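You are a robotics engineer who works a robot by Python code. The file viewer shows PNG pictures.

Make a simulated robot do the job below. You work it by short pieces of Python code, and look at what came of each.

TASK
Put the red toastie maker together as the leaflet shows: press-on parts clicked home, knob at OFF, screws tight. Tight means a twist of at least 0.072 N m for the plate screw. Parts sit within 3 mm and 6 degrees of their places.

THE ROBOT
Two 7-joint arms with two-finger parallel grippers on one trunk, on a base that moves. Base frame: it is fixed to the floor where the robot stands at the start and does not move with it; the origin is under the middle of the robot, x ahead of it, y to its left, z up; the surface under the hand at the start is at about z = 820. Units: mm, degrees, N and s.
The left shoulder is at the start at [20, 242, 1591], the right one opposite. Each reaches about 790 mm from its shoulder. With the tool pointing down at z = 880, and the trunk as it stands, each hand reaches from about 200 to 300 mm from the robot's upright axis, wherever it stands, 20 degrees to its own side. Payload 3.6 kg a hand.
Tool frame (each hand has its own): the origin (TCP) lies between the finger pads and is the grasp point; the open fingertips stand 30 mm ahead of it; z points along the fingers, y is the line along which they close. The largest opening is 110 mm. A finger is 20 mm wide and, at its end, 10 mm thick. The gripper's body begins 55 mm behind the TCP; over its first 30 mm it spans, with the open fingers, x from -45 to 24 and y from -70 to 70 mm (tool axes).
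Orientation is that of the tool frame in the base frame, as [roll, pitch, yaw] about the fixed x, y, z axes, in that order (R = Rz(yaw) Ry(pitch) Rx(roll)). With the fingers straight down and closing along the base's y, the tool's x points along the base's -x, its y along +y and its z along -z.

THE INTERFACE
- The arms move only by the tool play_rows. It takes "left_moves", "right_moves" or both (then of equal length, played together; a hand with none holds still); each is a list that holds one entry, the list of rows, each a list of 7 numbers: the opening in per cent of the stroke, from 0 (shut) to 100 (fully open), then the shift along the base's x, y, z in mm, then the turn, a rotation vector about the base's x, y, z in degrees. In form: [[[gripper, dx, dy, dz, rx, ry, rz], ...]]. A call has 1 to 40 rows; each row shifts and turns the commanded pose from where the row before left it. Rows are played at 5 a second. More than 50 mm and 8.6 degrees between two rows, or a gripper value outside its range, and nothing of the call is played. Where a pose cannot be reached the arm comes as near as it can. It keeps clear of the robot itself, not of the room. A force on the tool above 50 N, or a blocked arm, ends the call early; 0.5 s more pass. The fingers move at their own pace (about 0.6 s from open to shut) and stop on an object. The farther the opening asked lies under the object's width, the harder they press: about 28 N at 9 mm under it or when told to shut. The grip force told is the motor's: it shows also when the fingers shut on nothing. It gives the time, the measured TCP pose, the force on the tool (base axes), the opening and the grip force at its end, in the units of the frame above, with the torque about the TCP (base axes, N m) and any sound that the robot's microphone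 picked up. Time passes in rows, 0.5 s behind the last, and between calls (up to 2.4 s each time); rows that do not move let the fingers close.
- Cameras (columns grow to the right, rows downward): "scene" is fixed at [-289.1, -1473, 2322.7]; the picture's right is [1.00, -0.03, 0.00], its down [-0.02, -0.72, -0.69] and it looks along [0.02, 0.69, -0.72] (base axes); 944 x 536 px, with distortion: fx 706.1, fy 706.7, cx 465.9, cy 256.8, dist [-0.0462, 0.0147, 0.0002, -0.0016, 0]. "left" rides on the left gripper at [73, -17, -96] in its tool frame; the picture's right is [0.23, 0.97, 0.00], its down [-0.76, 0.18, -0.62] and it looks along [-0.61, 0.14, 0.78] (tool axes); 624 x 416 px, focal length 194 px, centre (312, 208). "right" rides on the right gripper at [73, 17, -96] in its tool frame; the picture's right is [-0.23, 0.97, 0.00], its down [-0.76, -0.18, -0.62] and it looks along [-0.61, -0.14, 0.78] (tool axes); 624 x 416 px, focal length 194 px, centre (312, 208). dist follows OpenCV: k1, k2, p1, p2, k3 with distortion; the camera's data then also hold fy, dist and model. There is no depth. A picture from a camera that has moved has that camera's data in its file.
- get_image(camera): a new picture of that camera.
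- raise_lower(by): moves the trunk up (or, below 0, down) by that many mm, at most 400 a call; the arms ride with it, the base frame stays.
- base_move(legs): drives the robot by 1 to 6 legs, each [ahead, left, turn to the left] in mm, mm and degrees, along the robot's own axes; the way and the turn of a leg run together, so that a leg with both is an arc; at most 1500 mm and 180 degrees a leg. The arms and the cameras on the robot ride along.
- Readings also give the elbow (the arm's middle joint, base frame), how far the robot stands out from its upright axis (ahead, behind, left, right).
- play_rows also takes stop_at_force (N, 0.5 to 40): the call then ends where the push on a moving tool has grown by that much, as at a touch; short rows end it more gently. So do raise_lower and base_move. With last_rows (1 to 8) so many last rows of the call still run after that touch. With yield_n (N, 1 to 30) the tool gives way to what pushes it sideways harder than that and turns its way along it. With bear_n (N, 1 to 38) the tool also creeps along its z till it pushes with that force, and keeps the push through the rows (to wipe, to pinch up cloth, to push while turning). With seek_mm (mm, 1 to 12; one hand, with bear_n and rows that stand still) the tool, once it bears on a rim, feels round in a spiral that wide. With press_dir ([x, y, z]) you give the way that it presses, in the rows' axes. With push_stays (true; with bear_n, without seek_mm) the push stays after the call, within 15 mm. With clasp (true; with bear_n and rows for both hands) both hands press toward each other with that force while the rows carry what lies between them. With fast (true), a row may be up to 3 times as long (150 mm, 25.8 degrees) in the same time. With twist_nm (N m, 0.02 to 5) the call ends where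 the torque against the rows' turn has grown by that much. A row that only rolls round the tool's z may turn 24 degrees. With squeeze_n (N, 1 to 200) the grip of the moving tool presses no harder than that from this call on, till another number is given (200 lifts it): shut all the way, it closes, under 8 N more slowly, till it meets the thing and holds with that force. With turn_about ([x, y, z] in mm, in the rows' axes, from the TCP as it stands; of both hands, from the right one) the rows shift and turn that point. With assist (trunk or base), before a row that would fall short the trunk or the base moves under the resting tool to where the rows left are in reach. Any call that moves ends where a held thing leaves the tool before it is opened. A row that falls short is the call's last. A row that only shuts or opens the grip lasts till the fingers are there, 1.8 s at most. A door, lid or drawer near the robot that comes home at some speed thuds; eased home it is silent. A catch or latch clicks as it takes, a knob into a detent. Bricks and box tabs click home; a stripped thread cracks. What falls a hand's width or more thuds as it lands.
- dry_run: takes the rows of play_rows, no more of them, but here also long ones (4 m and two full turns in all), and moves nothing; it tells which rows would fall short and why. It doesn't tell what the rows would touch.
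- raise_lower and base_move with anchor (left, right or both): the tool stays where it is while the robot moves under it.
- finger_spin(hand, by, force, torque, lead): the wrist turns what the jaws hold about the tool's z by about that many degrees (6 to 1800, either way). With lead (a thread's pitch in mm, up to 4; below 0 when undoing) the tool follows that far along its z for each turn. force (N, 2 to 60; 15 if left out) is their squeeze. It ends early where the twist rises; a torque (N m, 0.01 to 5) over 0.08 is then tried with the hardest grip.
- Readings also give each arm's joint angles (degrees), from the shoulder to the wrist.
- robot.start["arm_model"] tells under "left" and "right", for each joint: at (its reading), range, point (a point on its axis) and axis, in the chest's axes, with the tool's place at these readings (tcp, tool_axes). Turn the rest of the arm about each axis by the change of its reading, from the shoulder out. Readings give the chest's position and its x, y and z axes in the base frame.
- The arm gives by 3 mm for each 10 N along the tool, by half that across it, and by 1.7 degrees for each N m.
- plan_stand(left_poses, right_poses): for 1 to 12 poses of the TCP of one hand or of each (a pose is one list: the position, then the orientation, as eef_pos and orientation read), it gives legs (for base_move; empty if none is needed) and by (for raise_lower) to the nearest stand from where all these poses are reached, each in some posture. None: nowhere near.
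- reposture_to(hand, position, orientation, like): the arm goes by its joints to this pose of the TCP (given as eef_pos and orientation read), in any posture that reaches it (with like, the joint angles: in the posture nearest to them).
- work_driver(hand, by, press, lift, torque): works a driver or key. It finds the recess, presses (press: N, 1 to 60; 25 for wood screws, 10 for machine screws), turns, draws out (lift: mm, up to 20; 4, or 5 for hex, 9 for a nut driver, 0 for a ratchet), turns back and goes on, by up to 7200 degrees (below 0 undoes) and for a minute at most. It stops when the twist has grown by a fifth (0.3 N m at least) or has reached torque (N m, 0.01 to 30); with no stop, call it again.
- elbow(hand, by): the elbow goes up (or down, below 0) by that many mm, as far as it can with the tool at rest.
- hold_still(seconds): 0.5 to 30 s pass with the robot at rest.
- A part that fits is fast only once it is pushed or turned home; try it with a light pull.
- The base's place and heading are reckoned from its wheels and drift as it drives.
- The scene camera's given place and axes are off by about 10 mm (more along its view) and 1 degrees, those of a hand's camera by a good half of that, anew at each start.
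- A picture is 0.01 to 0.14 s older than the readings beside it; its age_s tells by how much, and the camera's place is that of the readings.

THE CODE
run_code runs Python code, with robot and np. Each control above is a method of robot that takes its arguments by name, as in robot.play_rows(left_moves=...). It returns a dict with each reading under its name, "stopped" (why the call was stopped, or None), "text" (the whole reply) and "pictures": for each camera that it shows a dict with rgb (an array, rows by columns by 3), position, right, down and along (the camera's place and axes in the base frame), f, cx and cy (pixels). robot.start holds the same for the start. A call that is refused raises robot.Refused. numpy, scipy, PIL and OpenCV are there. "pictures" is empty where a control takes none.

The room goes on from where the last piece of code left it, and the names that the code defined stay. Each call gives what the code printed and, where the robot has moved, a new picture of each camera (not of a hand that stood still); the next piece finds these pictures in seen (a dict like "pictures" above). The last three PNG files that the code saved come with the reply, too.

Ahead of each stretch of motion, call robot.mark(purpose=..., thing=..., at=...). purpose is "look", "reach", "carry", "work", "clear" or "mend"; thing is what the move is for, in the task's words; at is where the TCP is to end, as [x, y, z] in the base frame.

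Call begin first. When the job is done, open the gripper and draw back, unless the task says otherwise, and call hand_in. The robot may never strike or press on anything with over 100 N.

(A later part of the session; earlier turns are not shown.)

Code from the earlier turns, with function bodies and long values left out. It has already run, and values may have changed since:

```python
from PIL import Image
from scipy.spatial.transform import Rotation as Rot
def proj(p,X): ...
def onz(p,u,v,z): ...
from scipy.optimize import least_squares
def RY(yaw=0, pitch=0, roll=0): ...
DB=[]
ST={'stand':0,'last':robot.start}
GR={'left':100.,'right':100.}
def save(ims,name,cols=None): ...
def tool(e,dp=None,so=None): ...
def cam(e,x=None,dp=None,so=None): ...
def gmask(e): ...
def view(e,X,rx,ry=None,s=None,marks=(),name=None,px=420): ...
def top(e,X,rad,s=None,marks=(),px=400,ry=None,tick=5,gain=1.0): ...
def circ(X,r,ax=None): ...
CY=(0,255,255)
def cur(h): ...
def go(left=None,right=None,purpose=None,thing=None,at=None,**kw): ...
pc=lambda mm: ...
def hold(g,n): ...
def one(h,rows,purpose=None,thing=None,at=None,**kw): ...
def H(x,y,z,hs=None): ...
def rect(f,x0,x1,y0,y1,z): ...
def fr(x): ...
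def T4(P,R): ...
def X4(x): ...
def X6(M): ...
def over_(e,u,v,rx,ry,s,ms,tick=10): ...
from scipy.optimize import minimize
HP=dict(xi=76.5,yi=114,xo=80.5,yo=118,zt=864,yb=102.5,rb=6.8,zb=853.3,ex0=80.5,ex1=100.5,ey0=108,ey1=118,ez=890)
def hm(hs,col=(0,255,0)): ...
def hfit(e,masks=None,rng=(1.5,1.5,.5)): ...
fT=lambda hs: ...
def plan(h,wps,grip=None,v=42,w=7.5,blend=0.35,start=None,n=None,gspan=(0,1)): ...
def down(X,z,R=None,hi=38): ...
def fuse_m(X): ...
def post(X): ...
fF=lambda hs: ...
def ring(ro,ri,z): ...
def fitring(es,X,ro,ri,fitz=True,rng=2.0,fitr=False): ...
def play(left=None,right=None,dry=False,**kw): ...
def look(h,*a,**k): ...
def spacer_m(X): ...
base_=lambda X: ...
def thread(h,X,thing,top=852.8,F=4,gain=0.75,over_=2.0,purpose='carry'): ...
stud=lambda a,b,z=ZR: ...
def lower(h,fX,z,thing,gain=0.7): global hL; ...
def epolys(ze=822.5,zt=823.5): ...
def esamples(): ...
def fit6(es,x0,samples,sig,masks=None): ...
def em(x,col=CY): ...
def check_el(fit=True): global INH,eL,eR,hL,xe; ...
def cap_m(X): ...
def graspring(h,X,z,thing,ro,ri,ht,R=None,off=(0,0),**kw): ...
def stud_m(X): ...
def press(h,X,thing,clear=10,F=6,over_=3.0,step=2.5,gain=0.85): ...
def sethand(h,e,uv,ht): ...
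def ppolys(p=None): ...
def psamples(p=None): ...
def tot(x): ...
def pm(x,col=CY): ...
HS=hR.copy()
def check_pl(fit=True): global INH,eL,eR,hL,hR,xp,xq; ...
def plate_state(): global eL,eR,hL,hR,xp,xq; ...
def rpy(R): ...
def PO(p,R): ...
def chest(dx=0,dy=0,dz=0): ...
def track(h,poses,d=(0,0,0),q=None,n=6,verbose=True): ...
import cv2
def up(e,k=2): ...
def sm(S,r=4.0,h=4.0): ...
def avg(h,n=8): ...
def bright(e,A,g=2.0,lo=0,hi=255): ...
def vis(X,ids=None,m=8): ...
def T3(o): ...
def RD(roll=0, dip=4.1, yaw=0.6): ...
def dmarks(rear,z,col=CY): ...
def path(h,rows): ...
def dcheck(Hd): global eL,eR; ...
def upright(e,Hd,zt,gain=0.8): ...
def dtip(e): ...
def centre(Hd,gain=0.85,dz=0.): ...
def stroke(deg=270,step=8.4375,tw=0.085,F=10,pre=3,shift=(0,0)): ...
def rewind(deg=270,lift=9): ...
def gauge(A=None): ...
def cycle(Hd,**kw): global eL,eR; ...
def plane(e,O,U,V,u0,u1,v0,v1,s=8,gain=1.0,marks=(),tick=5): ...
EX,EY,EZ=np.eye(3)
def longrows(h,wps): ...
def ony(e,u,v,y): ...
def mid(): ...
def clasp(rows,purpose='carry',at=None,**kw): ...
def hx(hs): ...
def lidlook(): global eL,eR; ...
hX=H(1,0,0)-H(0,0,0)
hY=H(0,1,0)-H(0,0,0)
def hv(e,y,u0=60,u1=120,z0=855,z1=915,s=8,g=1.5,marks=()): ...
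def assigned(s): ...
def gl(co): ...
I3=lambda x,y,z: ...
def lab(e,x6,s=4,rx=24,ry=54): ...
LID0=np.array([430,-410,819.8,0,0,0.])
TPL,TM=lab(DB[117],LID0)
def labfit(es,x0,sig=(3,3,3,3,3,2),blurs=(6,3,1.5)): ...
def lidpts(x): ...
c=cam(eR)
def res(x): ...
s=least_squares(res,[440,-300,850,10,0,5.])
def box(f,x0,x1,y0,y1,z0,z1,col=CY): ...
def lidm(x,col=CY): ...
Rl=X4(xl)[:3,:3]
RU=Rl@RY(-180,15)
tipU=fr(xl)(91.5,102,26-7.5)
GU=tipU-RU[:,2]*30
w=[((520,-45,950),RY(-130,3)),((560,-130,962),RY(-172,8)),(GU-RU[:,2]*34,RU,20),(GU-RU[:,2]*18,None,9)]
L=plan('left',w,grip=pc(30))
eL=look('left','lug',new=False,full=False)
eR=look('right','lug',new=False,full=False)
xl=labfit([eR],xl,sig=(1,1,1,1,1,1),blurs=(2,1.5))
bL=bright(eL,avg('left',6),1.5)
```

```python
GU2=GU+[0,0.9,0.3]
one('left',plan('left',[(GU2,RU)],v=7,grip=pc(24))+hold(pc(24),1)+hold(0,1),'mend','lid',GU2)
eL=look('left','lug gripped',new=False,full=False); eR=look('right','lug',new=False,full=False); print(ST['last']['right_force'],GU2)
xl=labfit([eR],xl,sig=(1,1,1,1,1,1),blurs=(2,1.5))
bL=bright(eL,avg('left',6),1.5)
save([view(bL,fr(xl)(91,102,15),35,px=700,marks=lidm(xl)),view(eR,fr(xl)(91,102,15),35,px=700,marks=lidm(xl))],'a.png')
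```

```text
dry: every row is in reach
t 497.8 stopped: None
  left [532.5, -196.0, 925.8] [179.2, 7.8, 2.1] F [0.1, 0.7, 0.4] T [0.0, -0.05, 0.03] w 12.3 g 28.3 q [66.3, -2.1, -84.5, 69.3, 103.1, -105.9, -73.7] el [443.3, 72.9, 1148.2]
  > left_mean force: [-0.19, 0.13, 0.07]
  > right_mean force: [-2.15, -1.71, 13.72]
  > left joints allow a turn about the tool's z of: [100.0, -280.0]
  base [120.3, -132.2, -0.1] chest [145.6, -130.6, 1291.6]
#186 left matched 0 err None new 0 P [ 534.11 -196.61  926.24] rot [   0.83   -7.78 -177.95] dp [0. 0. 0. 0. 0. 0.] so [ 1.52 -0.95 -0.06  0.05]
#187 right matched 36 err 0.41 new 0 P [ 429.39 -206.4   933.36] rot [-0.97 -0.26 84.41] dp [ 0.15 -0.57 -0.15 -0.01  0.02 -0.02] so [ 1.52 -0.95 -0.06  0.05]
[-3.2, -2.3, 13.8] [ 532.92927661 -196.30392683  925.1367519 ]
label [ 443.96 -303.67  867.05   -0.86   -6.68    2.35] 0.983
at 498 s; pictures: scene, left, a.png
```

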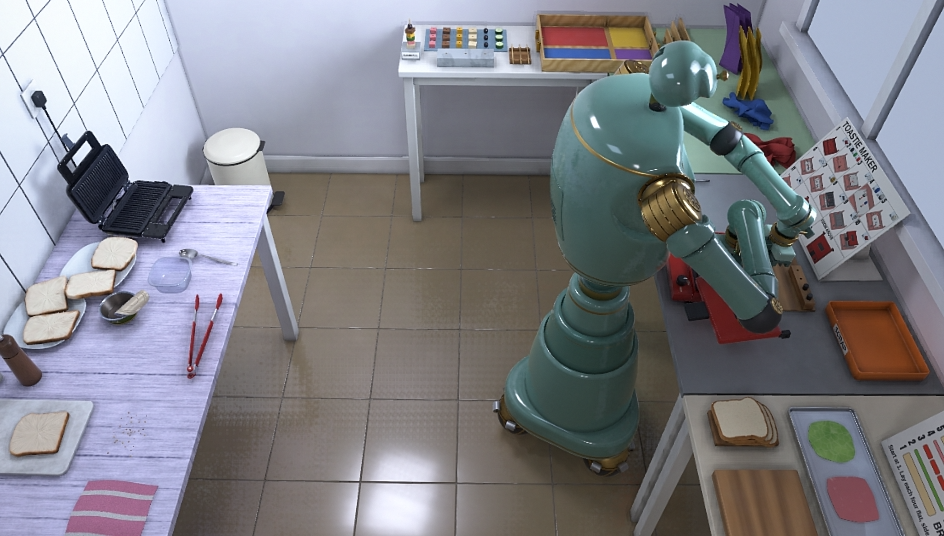

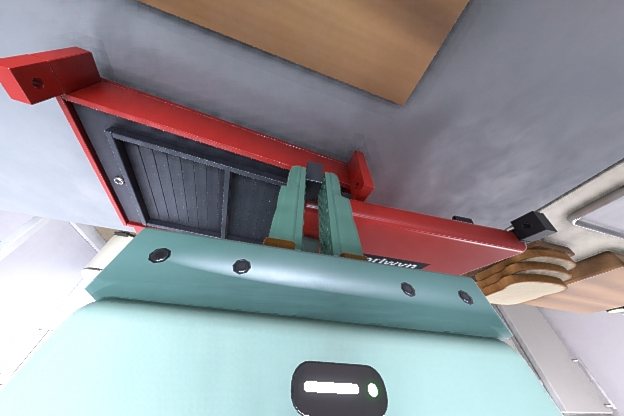

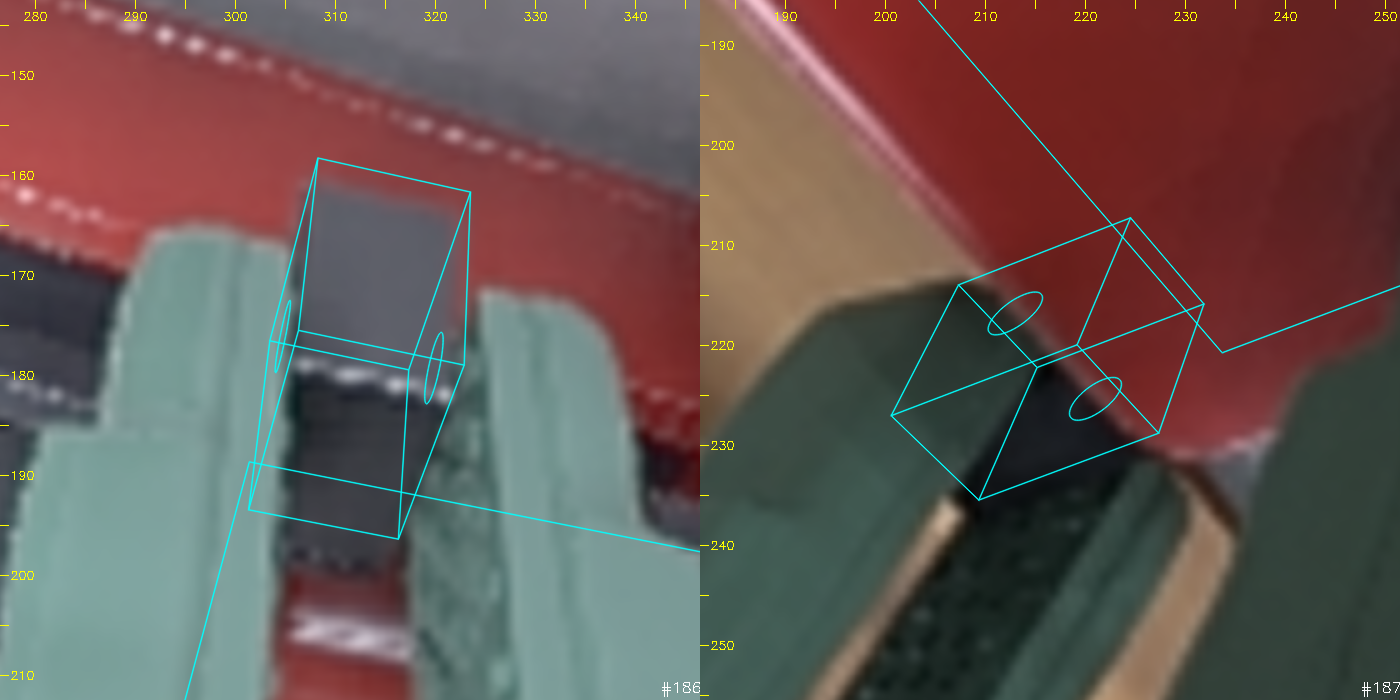

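```python
gR=GR['right']
go([[0,0,0,-0.7,0,0,0]]*4+hold(0,2),[[gR,0,0,2.0,0,0,0]]*4+[[gR,0,0,3,0,0,0]]*2,'mend','lid',cur('right')[0]+[0,0,14],nodry=True)
eL=look('left','lug holds',new=False,full=False); eR=look('right','off lid',new=False,full=False)
xl=labfit([eR],xl,sig=(2,2,2,2,2,1),blurs=(4,2,1.5))
for k,v in lidpts(xl).items(): print(k,v.round(1))
Rl=X4(xl)[:3,:3]
for pit in (-3,-10,-17):
    RH=Rl@RY(0,pit); tipH=fr(xl)(-93+0.42*pit,0,9); GH=tipH-RH[:,2]*30
    Mf=X4(np.array([HS[0],HS[1],862.5,0,0,HS[2]]))@np.linalg.inv(X4(xl)); G2=Mf[:3,:3]@GH+Mf[:3,3]
    P=cur('right')[0]
    print(pit,GH.round(),G2.round(),robot.dry_run(right_moves=[longrows('right',[(P+[-25,-40,18],RY(65)),(GH-RH[:,2]*45,RH),(GH,RH),(G2+[0,0,25],Mf[:3,:3]@RH),(G2,Mf[:3,:3]@RH)])])['text'])
```

```text
t 499.4 stopped: None
  left [532.5, -196.0, 925.8] [179.2, 7.8, 2.1] F [-1.1, 0.2, 9.3] T [0.0, -0.01, 0.03] w 12.4 g 27.6 q [66.3, -2.1, -84.5, 69.4, 103.1, -105.9, -73.6] el [443.3, 72.9, 1148.2]
  right [427.8, -207.0, 941.5] [180.0, 0.3, -95.6] F [0.0, 0.5, 0.3] T [-0.01, -0.01, 0.01] w 61.9 g 0.1 q [52.4, 27.9, -78.8, 120.7, 96.3, -122.9, 44.2] el [382.3, -491.5, 1102.2]
  > left joints allow a turn about the tool's z of: [100.0, -280.0]
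  > right joints allow a turn about the tool's z of: [130.0, -220.0]
  base [120.3, -132.2, -0.1] chest [145.8, -130.5, 1291.6]
#188 left matched 0 err None new 0 P [ 534.15 -196.62  926.26] rot [   0.84   -7.79 -177.94] dp [0. 0. 0. 0. 0. 0.] so [ 1.52 -0.95 -0.06  0.05]
#189 right matched 38 err 0.34 new 0 P [ 428.8  -207.35  941.48] rot [ 0.12 -0.34 84.48] dp [-0.38 -0.08  0.03 -0.    0.05  0.01] so [ 1.52 -0.95 -0.06  0.05]
label [ 443.77 -303.64  866.97   -1.01   -6.5     2.29] 0.987
FL [ 360.5 -198.6  871.1]
FR [ 368.7 -414.5  874.9]
BL [ 515.4 -192.4  888.8]
BR [ 523.6 -408.2  892.6]
footFR [ 379.  -378.3  860.5]
footBR [ 514.  -372.9  875.9]
footFL [ 373.5 -234.4  858. ]
footBL [ 508.5 -229.   873.4]
lugL [ 529.7 -198.   880.5]
lugR [ 537.4 -401.9  884. ]
handle [ 310.9 -308.7  867.9]
-3 [ 347. -307.  895.] [ 349. -113.  901.] right hand would fall short: row 4, 5 (row 4: the arm would meet the robot's body; short by 93.0 mm and 4.0 degrees; another posture of the arm reaches the last pose; with assist the robot looks for a place from which the rows are in reach)
-10 [ 348. -307.  895.] [ 350. -113.  901.] right hand would fall short: row 4, 5 (row 4: the arm would meet the robot's body; short by 73.0 mm and 3.0 degrees; another posture of the arm reaches the last pose; with assist the robot looks for a place from which the rows are in reach)
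-17 [ 349. -307.  894.] [ 350. -113.  900.] every row is in reach
at 499 s; pictures: scene, right
```

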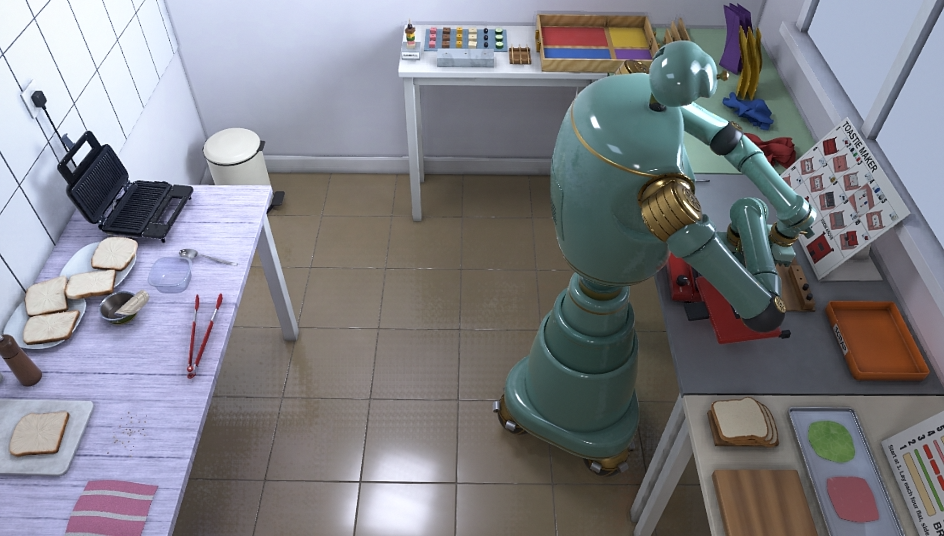

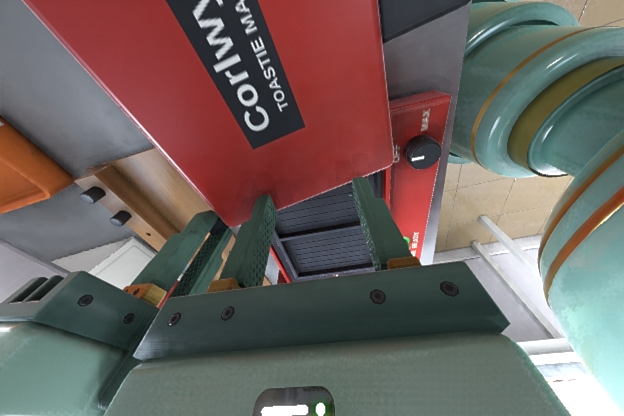

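```python
def inH(X): return np.r_[(Rot.from_euler('z',-HS[2],degrees=True).as_matrix()@(np.array(X)-[HS[0],HS[1],0]))]
print('green',inH(onz(cam(DB[143]),452,27,866)).round(),'red',inH(onz(cam(DB[143]),487,26,866)).round())
pit=-24; RH=Rl@RY(0,pit); tipH=fr(xl)(-103.5,0,9); GH=tipH-RH[:,2]*30
G2=Mf[:3,:3]@GH+Mf[:3,3]; P=cur('right')[0]
print(robot.dry_run(right_moves=[longrows('right',[(P+[-25,-40,18],RY(65)),(GH-RH[:,2]*45,RH),(GH,RH),(GH+[0,0,35],RH),(G2+[0,0,30],Mf[:3,:3]@RH),(G2,Mf[:3,:3]@RH)])])['text'])
Rr=plan('right',[(P+[-18,-30,14],RY(72,-2),30),(GH-RH[:,2]*52,RH),(GH-RH[:,2]*32,None,12)],grip=pc(68))
print([tuple(int(a) for a in (P_+R_[:,2]*30)) for P_,R_ in path('right',Rr)])
one('right',Rr,'mend','lid',GH)
eR=look('right','handle',new=False,full=False); print(ST['last']['left_force'])
xl=labfit([eR],xl,sig=(2,2,2,2,2,1),blurs=(4,2,1.5))
Image.fromarray(over_(eR,312,170,200,130,4,lidm(xl))).save('a.png')
```

```text
green [-100.   55.  866.] red [-101.   94.  866.]
every row is in reach
[(423, -215, 915), (413, -232, 922), (406, -243, 924), (401, -250, 923), (396, -257, 922), (390, -264, 921), (385, -270, 919), (379, -277, 918), (374, -283, 917), (369, -290, 916), (363, -296, 915), (358, -302, 914), (354, -306, 908), (350, -306, 898), (349, -306, 894)]
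dry: every row is in reach
t 503.0 stopped: None
  right [358.0, -305.6, 923.6] [-179.0, -17.6, -178.1] F [0.0, 0.0, -0.2] T [-0.02, -0.01, 0.02] w 67.7 g 0.1 q [53.8, 46.8, -86.0, 127.2, 105.7, -110.8, 114.1] el [347.4, -581.3, 1142.6]
  > right joints allow a turn about the tool's z of: [60.0, -310.0]
  base [120.3, -132.2, -0.1] chest [145.7, -130.5, 1292.0]
#190 right matched 12 err 0.24 new 0 P [ 358.91 -305.96  922.89] rot [-0.98 17.55  1.99] dp [-0.2   0.43  0.13 -0.01 -0.01 -0.03] so [ 1.52 -0.95 -0.06  0.05]
[-1.3, -0.2, 8.1]
label [ 443.77 -303.64  866.97   -1.01   -6.5     2.29] -0.0
at 503 s; pictures: scene, right, a.png
```

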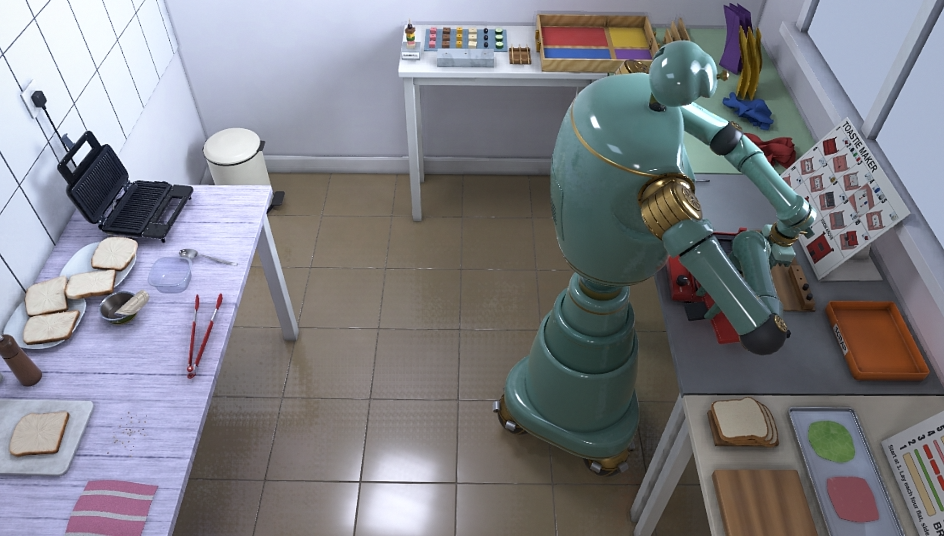

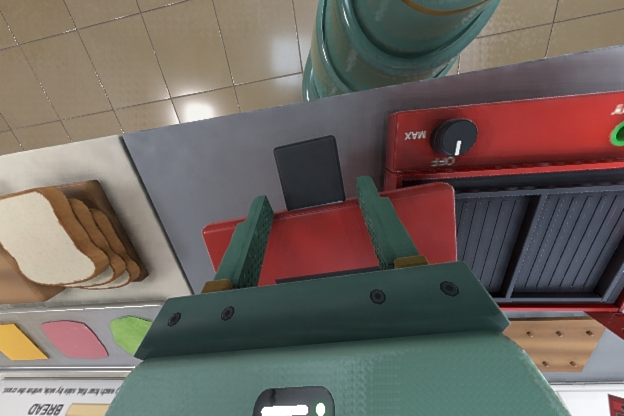

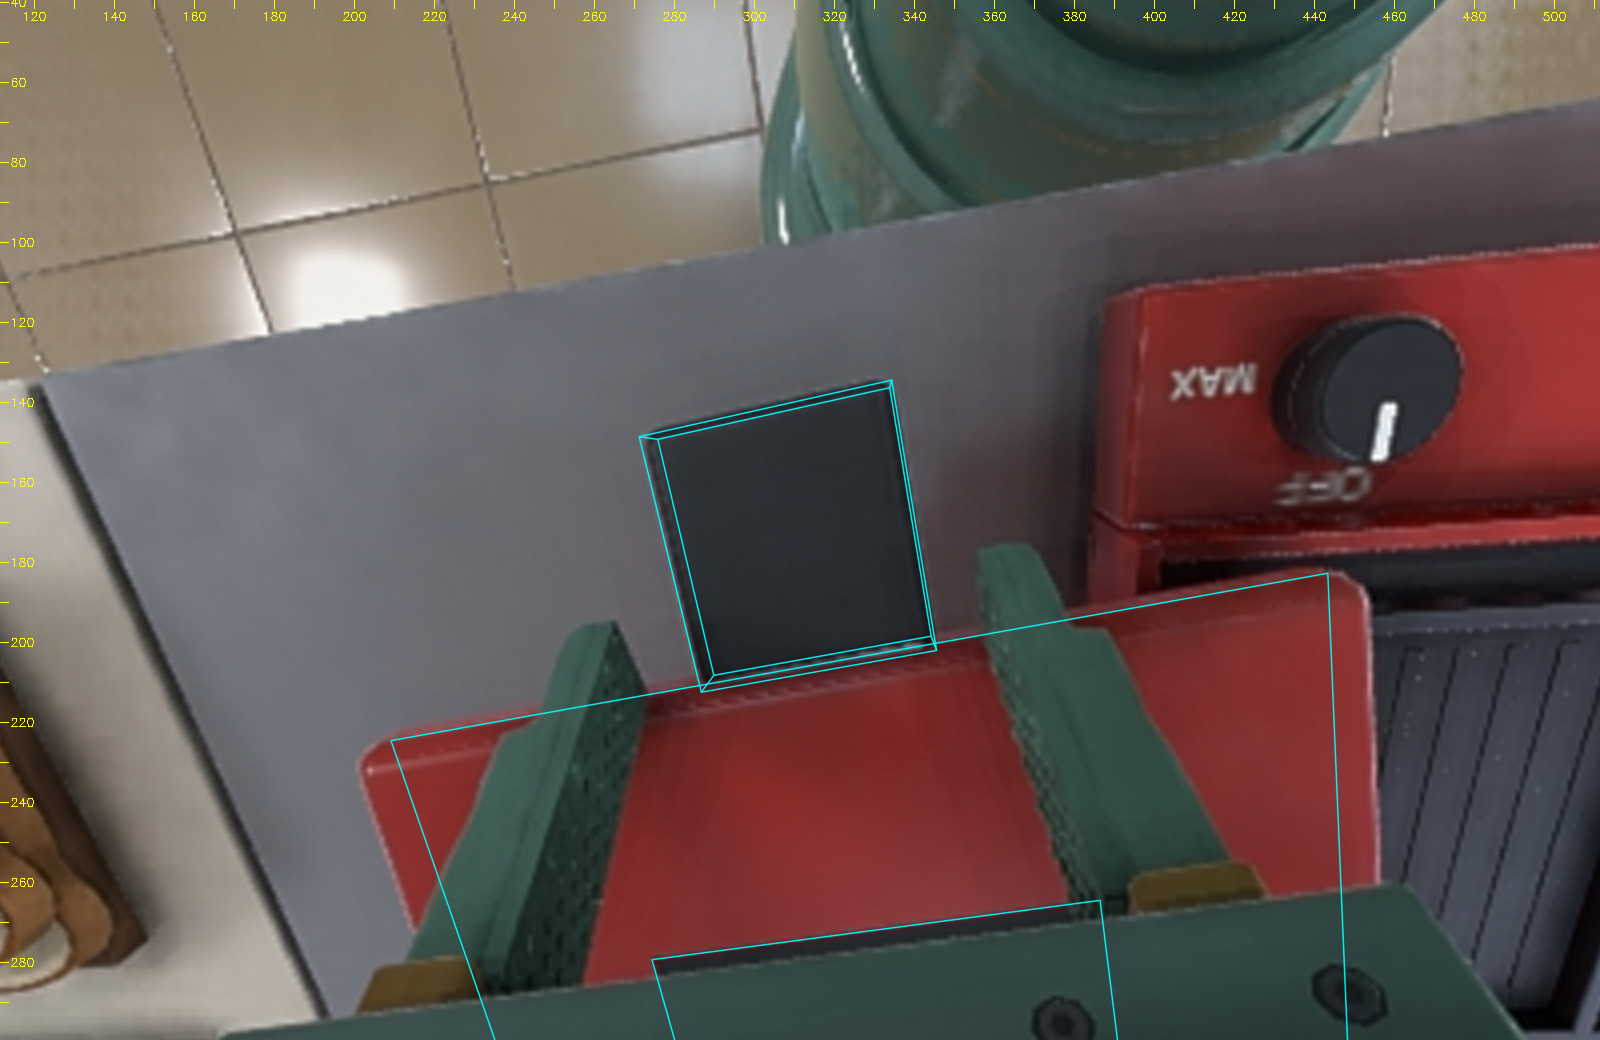

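```python
one('right',plan('right',[(GH-RH[:,2]*12,RH,12),(GH,None,6)],grip=pc(62))+hold(pc(62),1)+hold(0,1),'mend','lid',GH)
eL=look('left','two grips',new=False,full=False); eR=look('right','two grips',new=False,full=False); print(ST['last']['left_force'],GH)
Image.fromarray(over_(eR,312,170,200,130,4,lidm(xl))).save('a.png')
Image.fromarray(over_(eL,290,160,290,125,3,lidm(xl)+hm(HS))).save('b.png')
print(HP)
```

```text
dry: every row is in reach
t 505.2 stopped: None
  right [347.6, -306.3, 892.9] [-178.9, -17.5, -178.4] F [-0.1, 0.5, 0.1] T [-0.1, 0.08, 0.02] w 51.8 g 28.0 q [47.9, 46.3, -85.4, 124.6, 99.1, -108.6, 111.2] el [328.4, -575.9, 1121.0]
  > left_mean force: [-1.24, -0.06, 8.21]
  > right_mean force: [0.38, 0.12, 0.24]
  > right joints allow a turn about the tool's z of: [60.0, -290.0]
  base [120.3, -132.2, -0.1] chest [145.7, -130.5, 1292.1]
#191 left matched 0 err None new 0 P [ 534.14 -196.66  926.31] rot [   0.84   -7.8  -177.95] dp [0. 0. 0. 0. 0. 0.] so [ 1.52 -0.95 -0.06  0.05]
#192 right matched 8 err 0.15 new 0 P [ 349.56 -306.77  892.31] rot [-1.04 17.46  1.69] dp [ 0.21  0.25 -0.08  0.01 -0.02  0.01] so [ 1.52 -0.95 -0.06  0.05]
[-2.2, 0.8, 8.5] [ 348.99003444 -306.79899961  892.7951519 ]
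{'xi': np.float64(75.0625), 'yi': np.float64(115.25), 'xo': np.float64(80.125), 'yo': np.float64(119.95833333333333), 'zt': np.float64(862.5416666666666), 'yb': np.float64(103.08333333333333), 'rb': np.float64(6.8), 'zb': np.float64(852.4666666666666), 'ex0': np.float64(81.25), 'ex1': np.float64(100.66666666666667), 'ey0': np.float64(110.20833333333333), 'ey1': np.float64(119.875), 'ez': np.float64(886.5)}
at 505 s; pictures: scene, right, a.png, b.png
```

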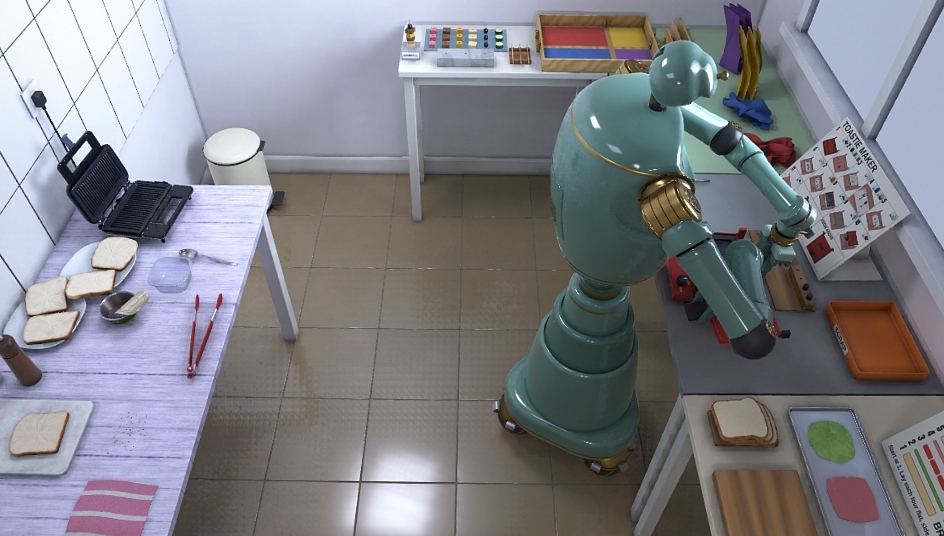

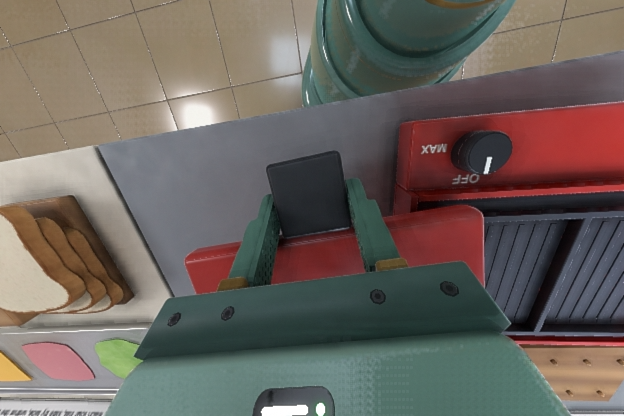

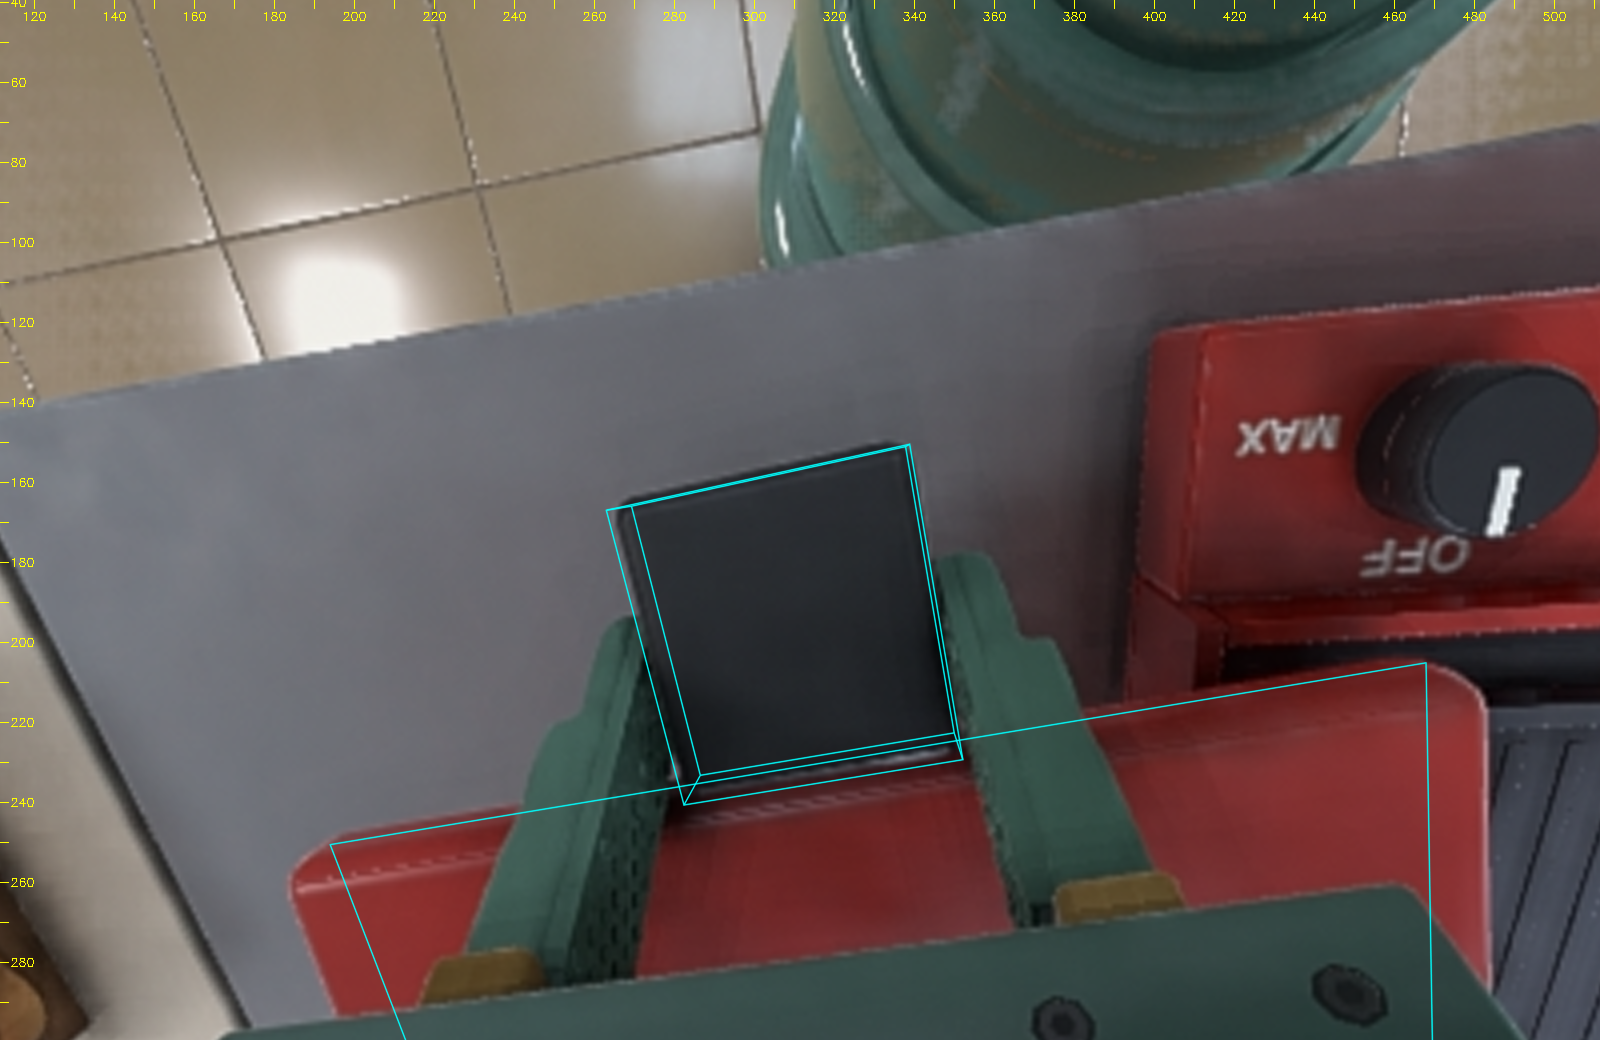

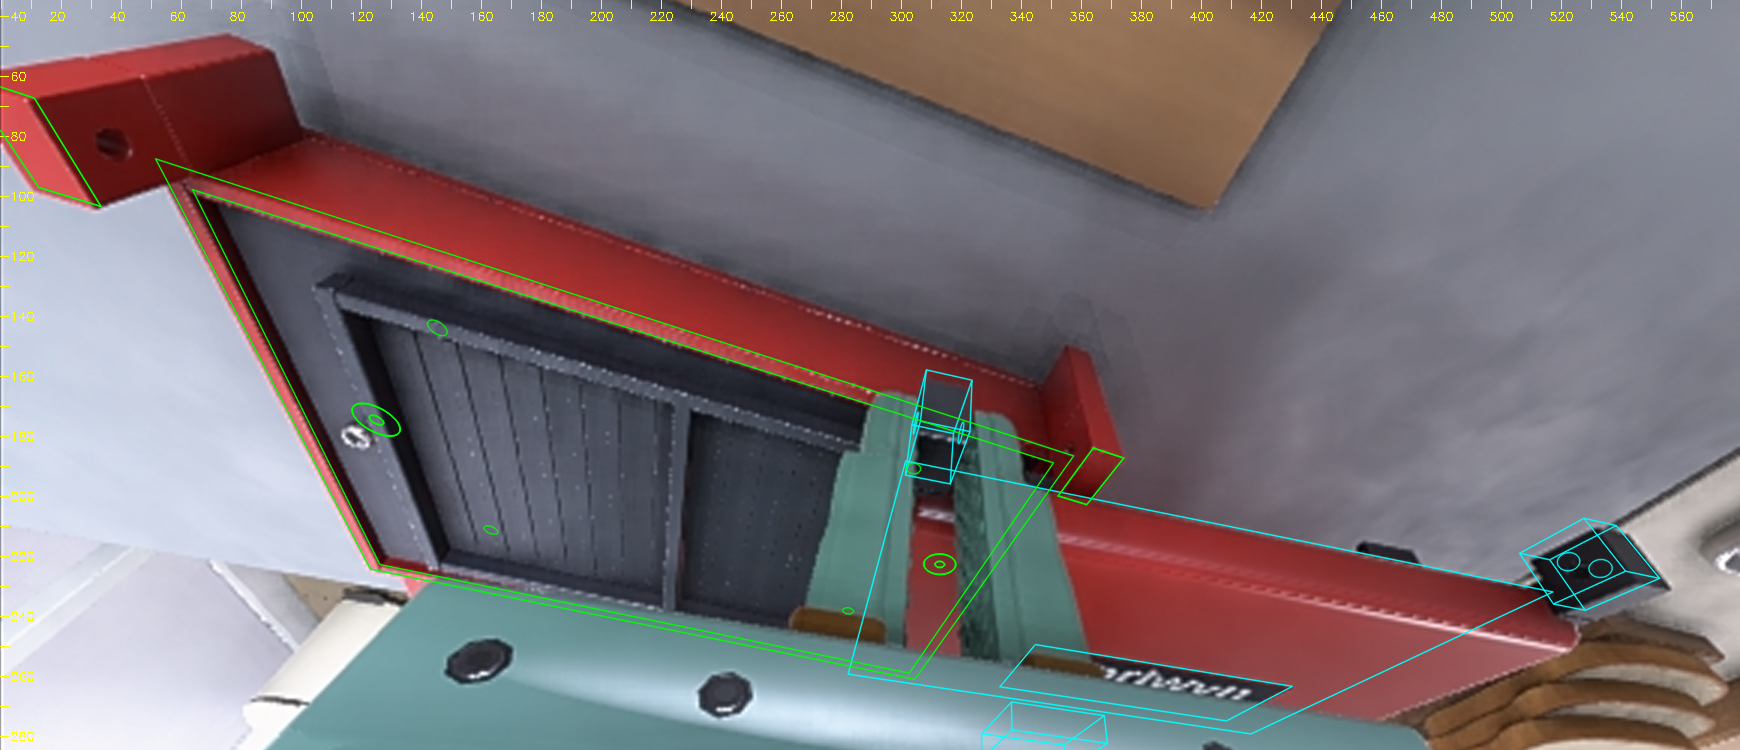

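```python
def both(x0,xs,v=14,w=3,extraL=(0,0,0),extraR=(0,0,0)):
    """rows for both hands that move the lid rigidly from pose x0 through the poses xs"""
    M0=X4(np.array(x0,float)); wps=[(np.array(x[0][:3],float),X4(np.array(x[0],float))[:3,:3],x[1]) for x in xs]
    rows=plan('right',wps,v=v,w=w,start=(M0[:3,3],M0[:3,:3])); out={}
    for h,ex in (('left',extraL),('right',extraR)):
        P0=cur(h)[0]; o=M0[:3,:3].T@(P0-M0[:3,3]); P,R=M0[:3,3].copy(),M0[:3,:3].copy(); last=P0; rr=[]
        for k,r in enumerate(rows):
            P=P+r[1:4]; R=Rot.from_rotvec(r[4:],degrees=True).as_matrix()@R; q=P+R@o+np.array(ex)*min(1,(k+1)/2)
            rr.append([0.]+[float(a) for a in q-last]+r[4:]); last=q
        out[h]=rr
    return out['left'],out['right']
XT=np.array([HS[0],HS[1],862.5,0,0,HS[2]])
xl1=xl+[0,0,0.5,0,-0.3,0]
L,Rr=both(xl1,[([443.5,-302,890,-0.3,-1.5,1.5],7),([443,-270,894,0,0,-2],14),([HS[0],HS[1]-12,894,0,0,HS[2]],14),(XT+[0,0,22.5,0,0,0],6)],extraL=(0,0,3.5),extraR=(0,0,1))
L+=hold(0,2); Rr+=hold(0,2); print(len(L))
INL=np.linalg.inv(T4(*tool(eL)))@X4(xl1); INR=np.linalg.inv(T4(*tool(eR)))@X4(xl1)
go(L,Rr,'carry','lid',G2+[0,0,22],stop_at_force=None) if False else go(L,Rr,'carry','lid',G2+[0,0,22])
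def lidstate():
    global eL,eR,xa,xb
    eL=look('left','lid over',new=False,full=False); eR=look('right','lid over',new=False,full=False)
    xa=X6(T4(*tool(eL))@INL); xb=X6(T4(*tool(eR))@INR); print('by left',xa.round(2),'by right',xb.round(2))
    Image.fromarray(over_(eL,400,170,224,115,4,[])).save('a.png')
    Image.fromarray(over_(eR,312,200,312,110,3,[])).save('b.png')
lidstate()
```

```text
21
dry: every row is in reach
t 509.5 stopped: None
  left [550.6, -26.7, 933.9] [-179.9, 14.9, -5.5] F [1.4, 0.5, -1.5] T [0.07, 0.11, -0.1] w 12.4 g 27.6 q [65.8, 22.0, -80.4, 83.0, 114.7, -115.4, -87.3] el [433.4, 199.1, 1152.1]
  right [348.7, -111.0, 924.0] [-179.8, -24.6, 174.3] F [-0.4, -0.9, -6.0] T [0.11, 0.32, -0.1] w 51.8 g 27.9 q [56.4, 12.0, -88.8, 104.6, 112.1, -108.9, 132.4] el [413.5, -407.0, 1102.1]
  > left_mean force: [1.62, 1.41, -1.5]
  > right_mean force: [-1.17, -1.33, -6.16]
  > left joints allow a turn about the tool's z of: [90.0, -290.0]
  > right joints allow a turn about the tool's z of: [50.0, -330.0]
  base [120.3, -132.2, -0.1] chest [146.4, -129.2, 1292.5]
#193 left matched 2 err None new 0 P [551.79 -28.26 933.79] rot [ -0.1  -14.92 174.53] dp [0. 0. 0. 0. 0. 0.] so [ 1.52 -0.95 -0.06  0.05]
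#194 right matched 32 err 0.21 new 0 P [ 351.5  -112.29  922.82] rot [-0.13 24.65 -5.62] dp [ 1.24 -0.02 -0.23  0.03 -0.02 -0.01] so [ 1.52 -0.95 -0.06  0.05]
by left [ 441.34 -120.64  885.42   -0.07    0.31   -5.46] by right [ 441.51 -120.87  886.38   -0.1     0.38   -5.39]
at 510 s; pictures: scene, right, left, a.png, b.png
```

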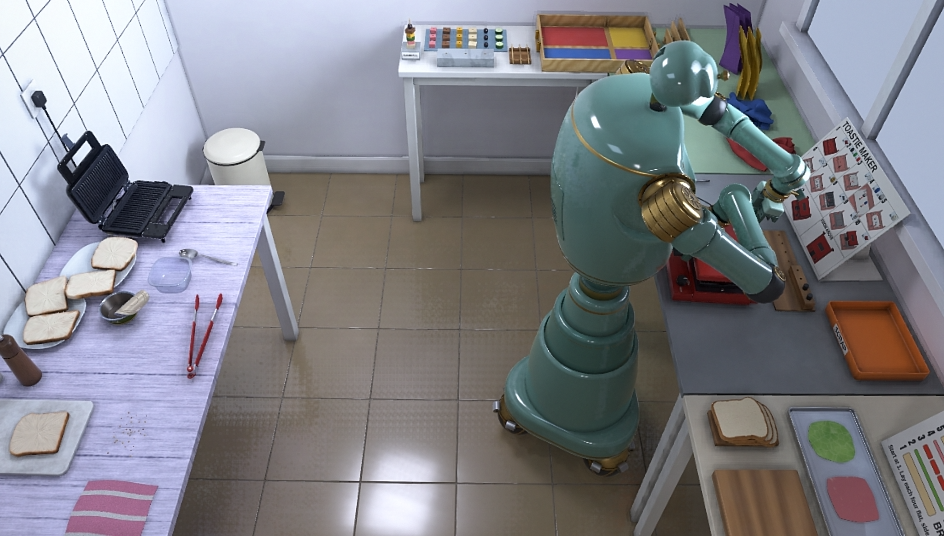

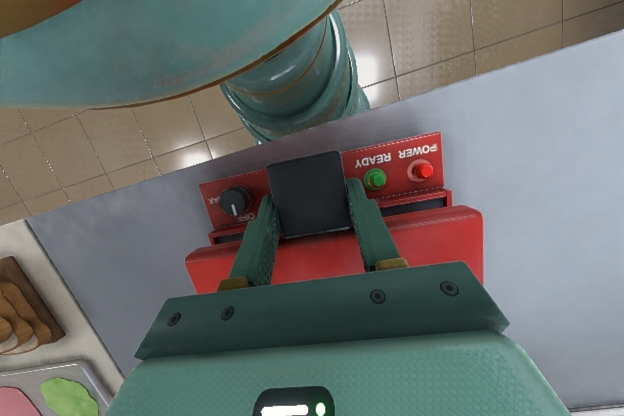

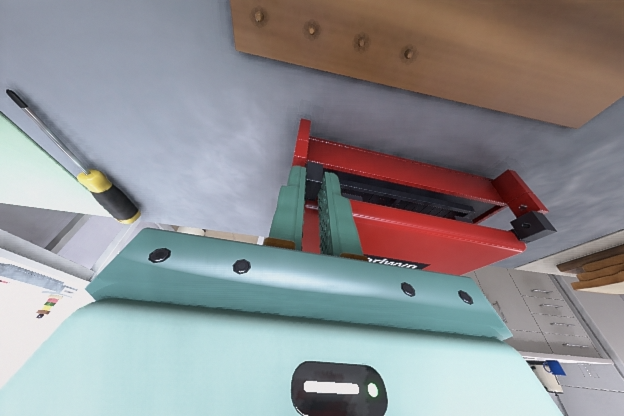

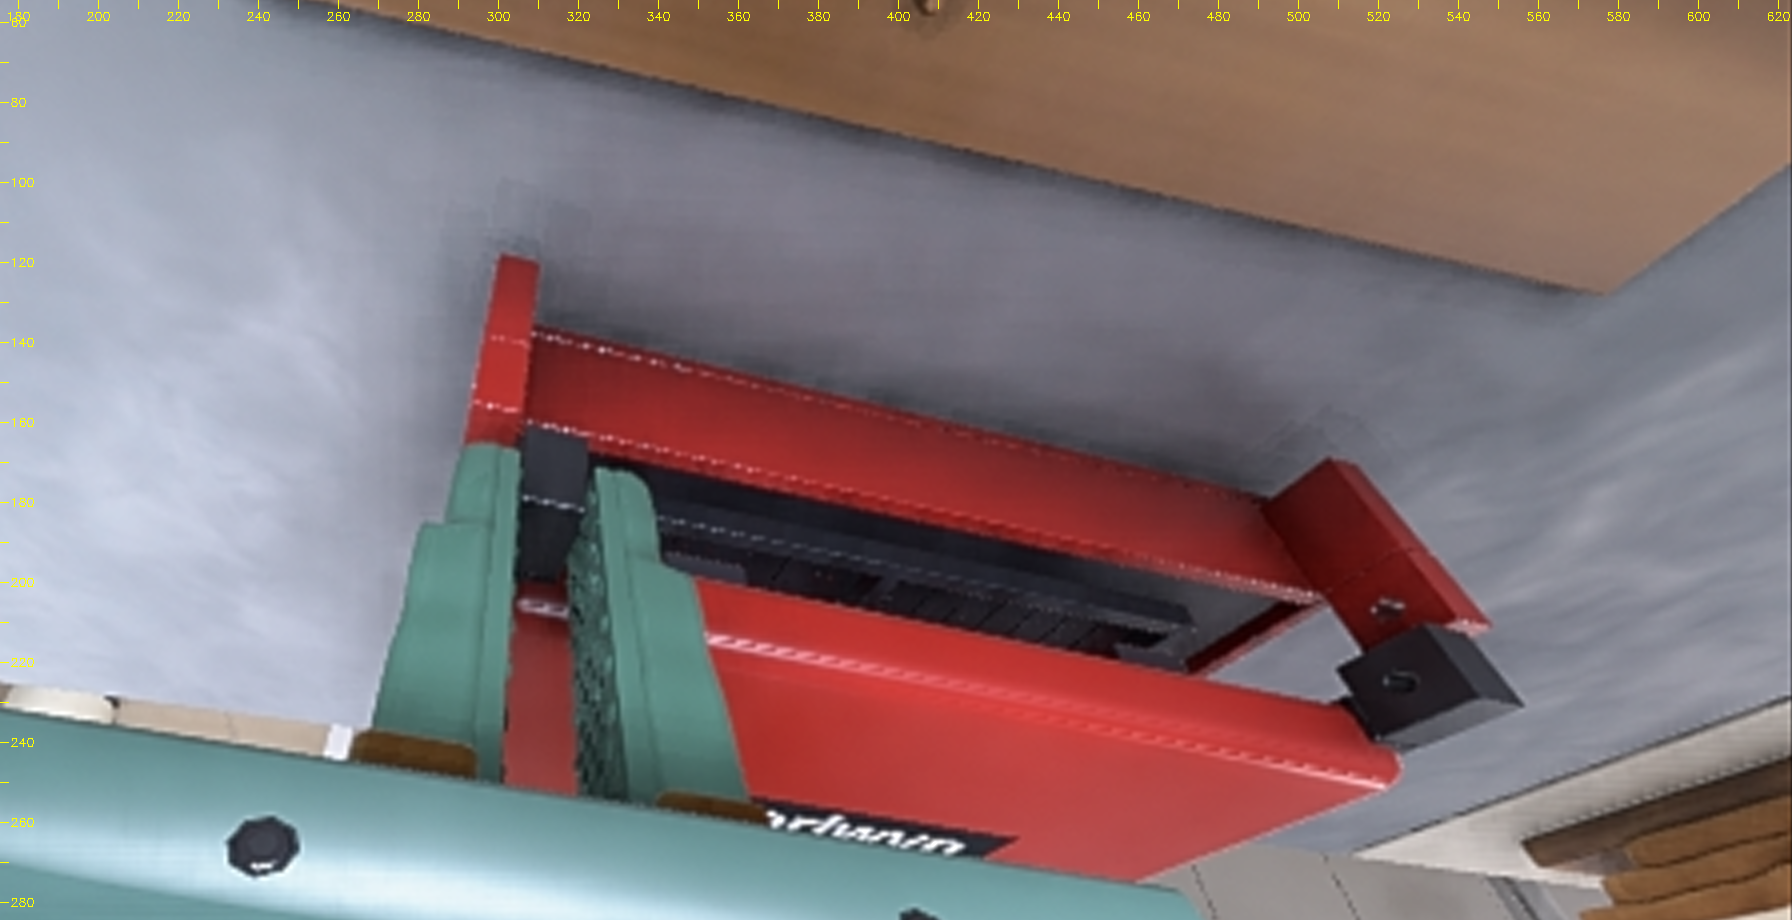

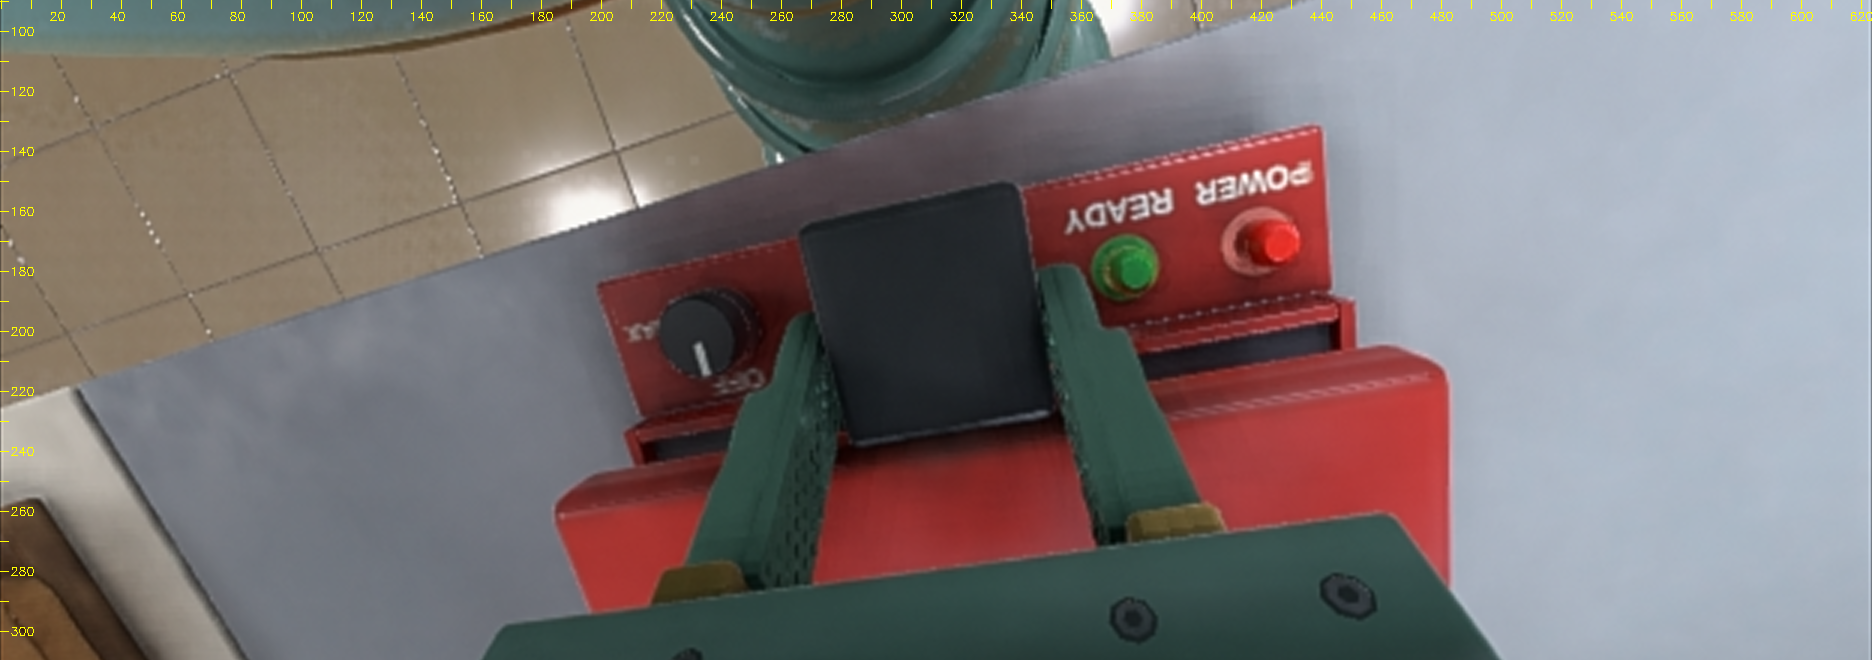

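```python
def lugviews(e,z0=865,z1=915):
    b=bright(e,avg('left',6),1.0)
    f=lambda y0,y1: plane(b,H(100.7,0,0),hY,EZ,y0,y1,z0,z1,10,1.6,tick=2.5)
    save([f(85,130),f(-130,-85),plane(b,H(0,-110.2,0),hX,EZ,70,115,z0,z1,10,1.6,tick=2.5),plane(b,H(0,-96,0),hX,EZ,70,115,z0,z1,10,1.6,tick=2.5)],'a.png')
    return b
b=lugviews(eL)
bR=bright(eR,avg('right',6),1.0)
save([top(bR,H(-85,s*100,z),28,ry=30,px=480,gain=1.2) for z in (862.5,xb[2]+15) for s in(1,-1)],'b.png')
hR=hfit(eR); print(H(-80,120,0),H(-80,-120,0))
```

```text
fit [194] [ 441.9  -121.8    -5.16] 302 median 209
[372.71532272   4.95277747   0.        ] [ 350.59004328 -234.02519644    0.        ]
at 510 s; pictures: a.png, b.png
```

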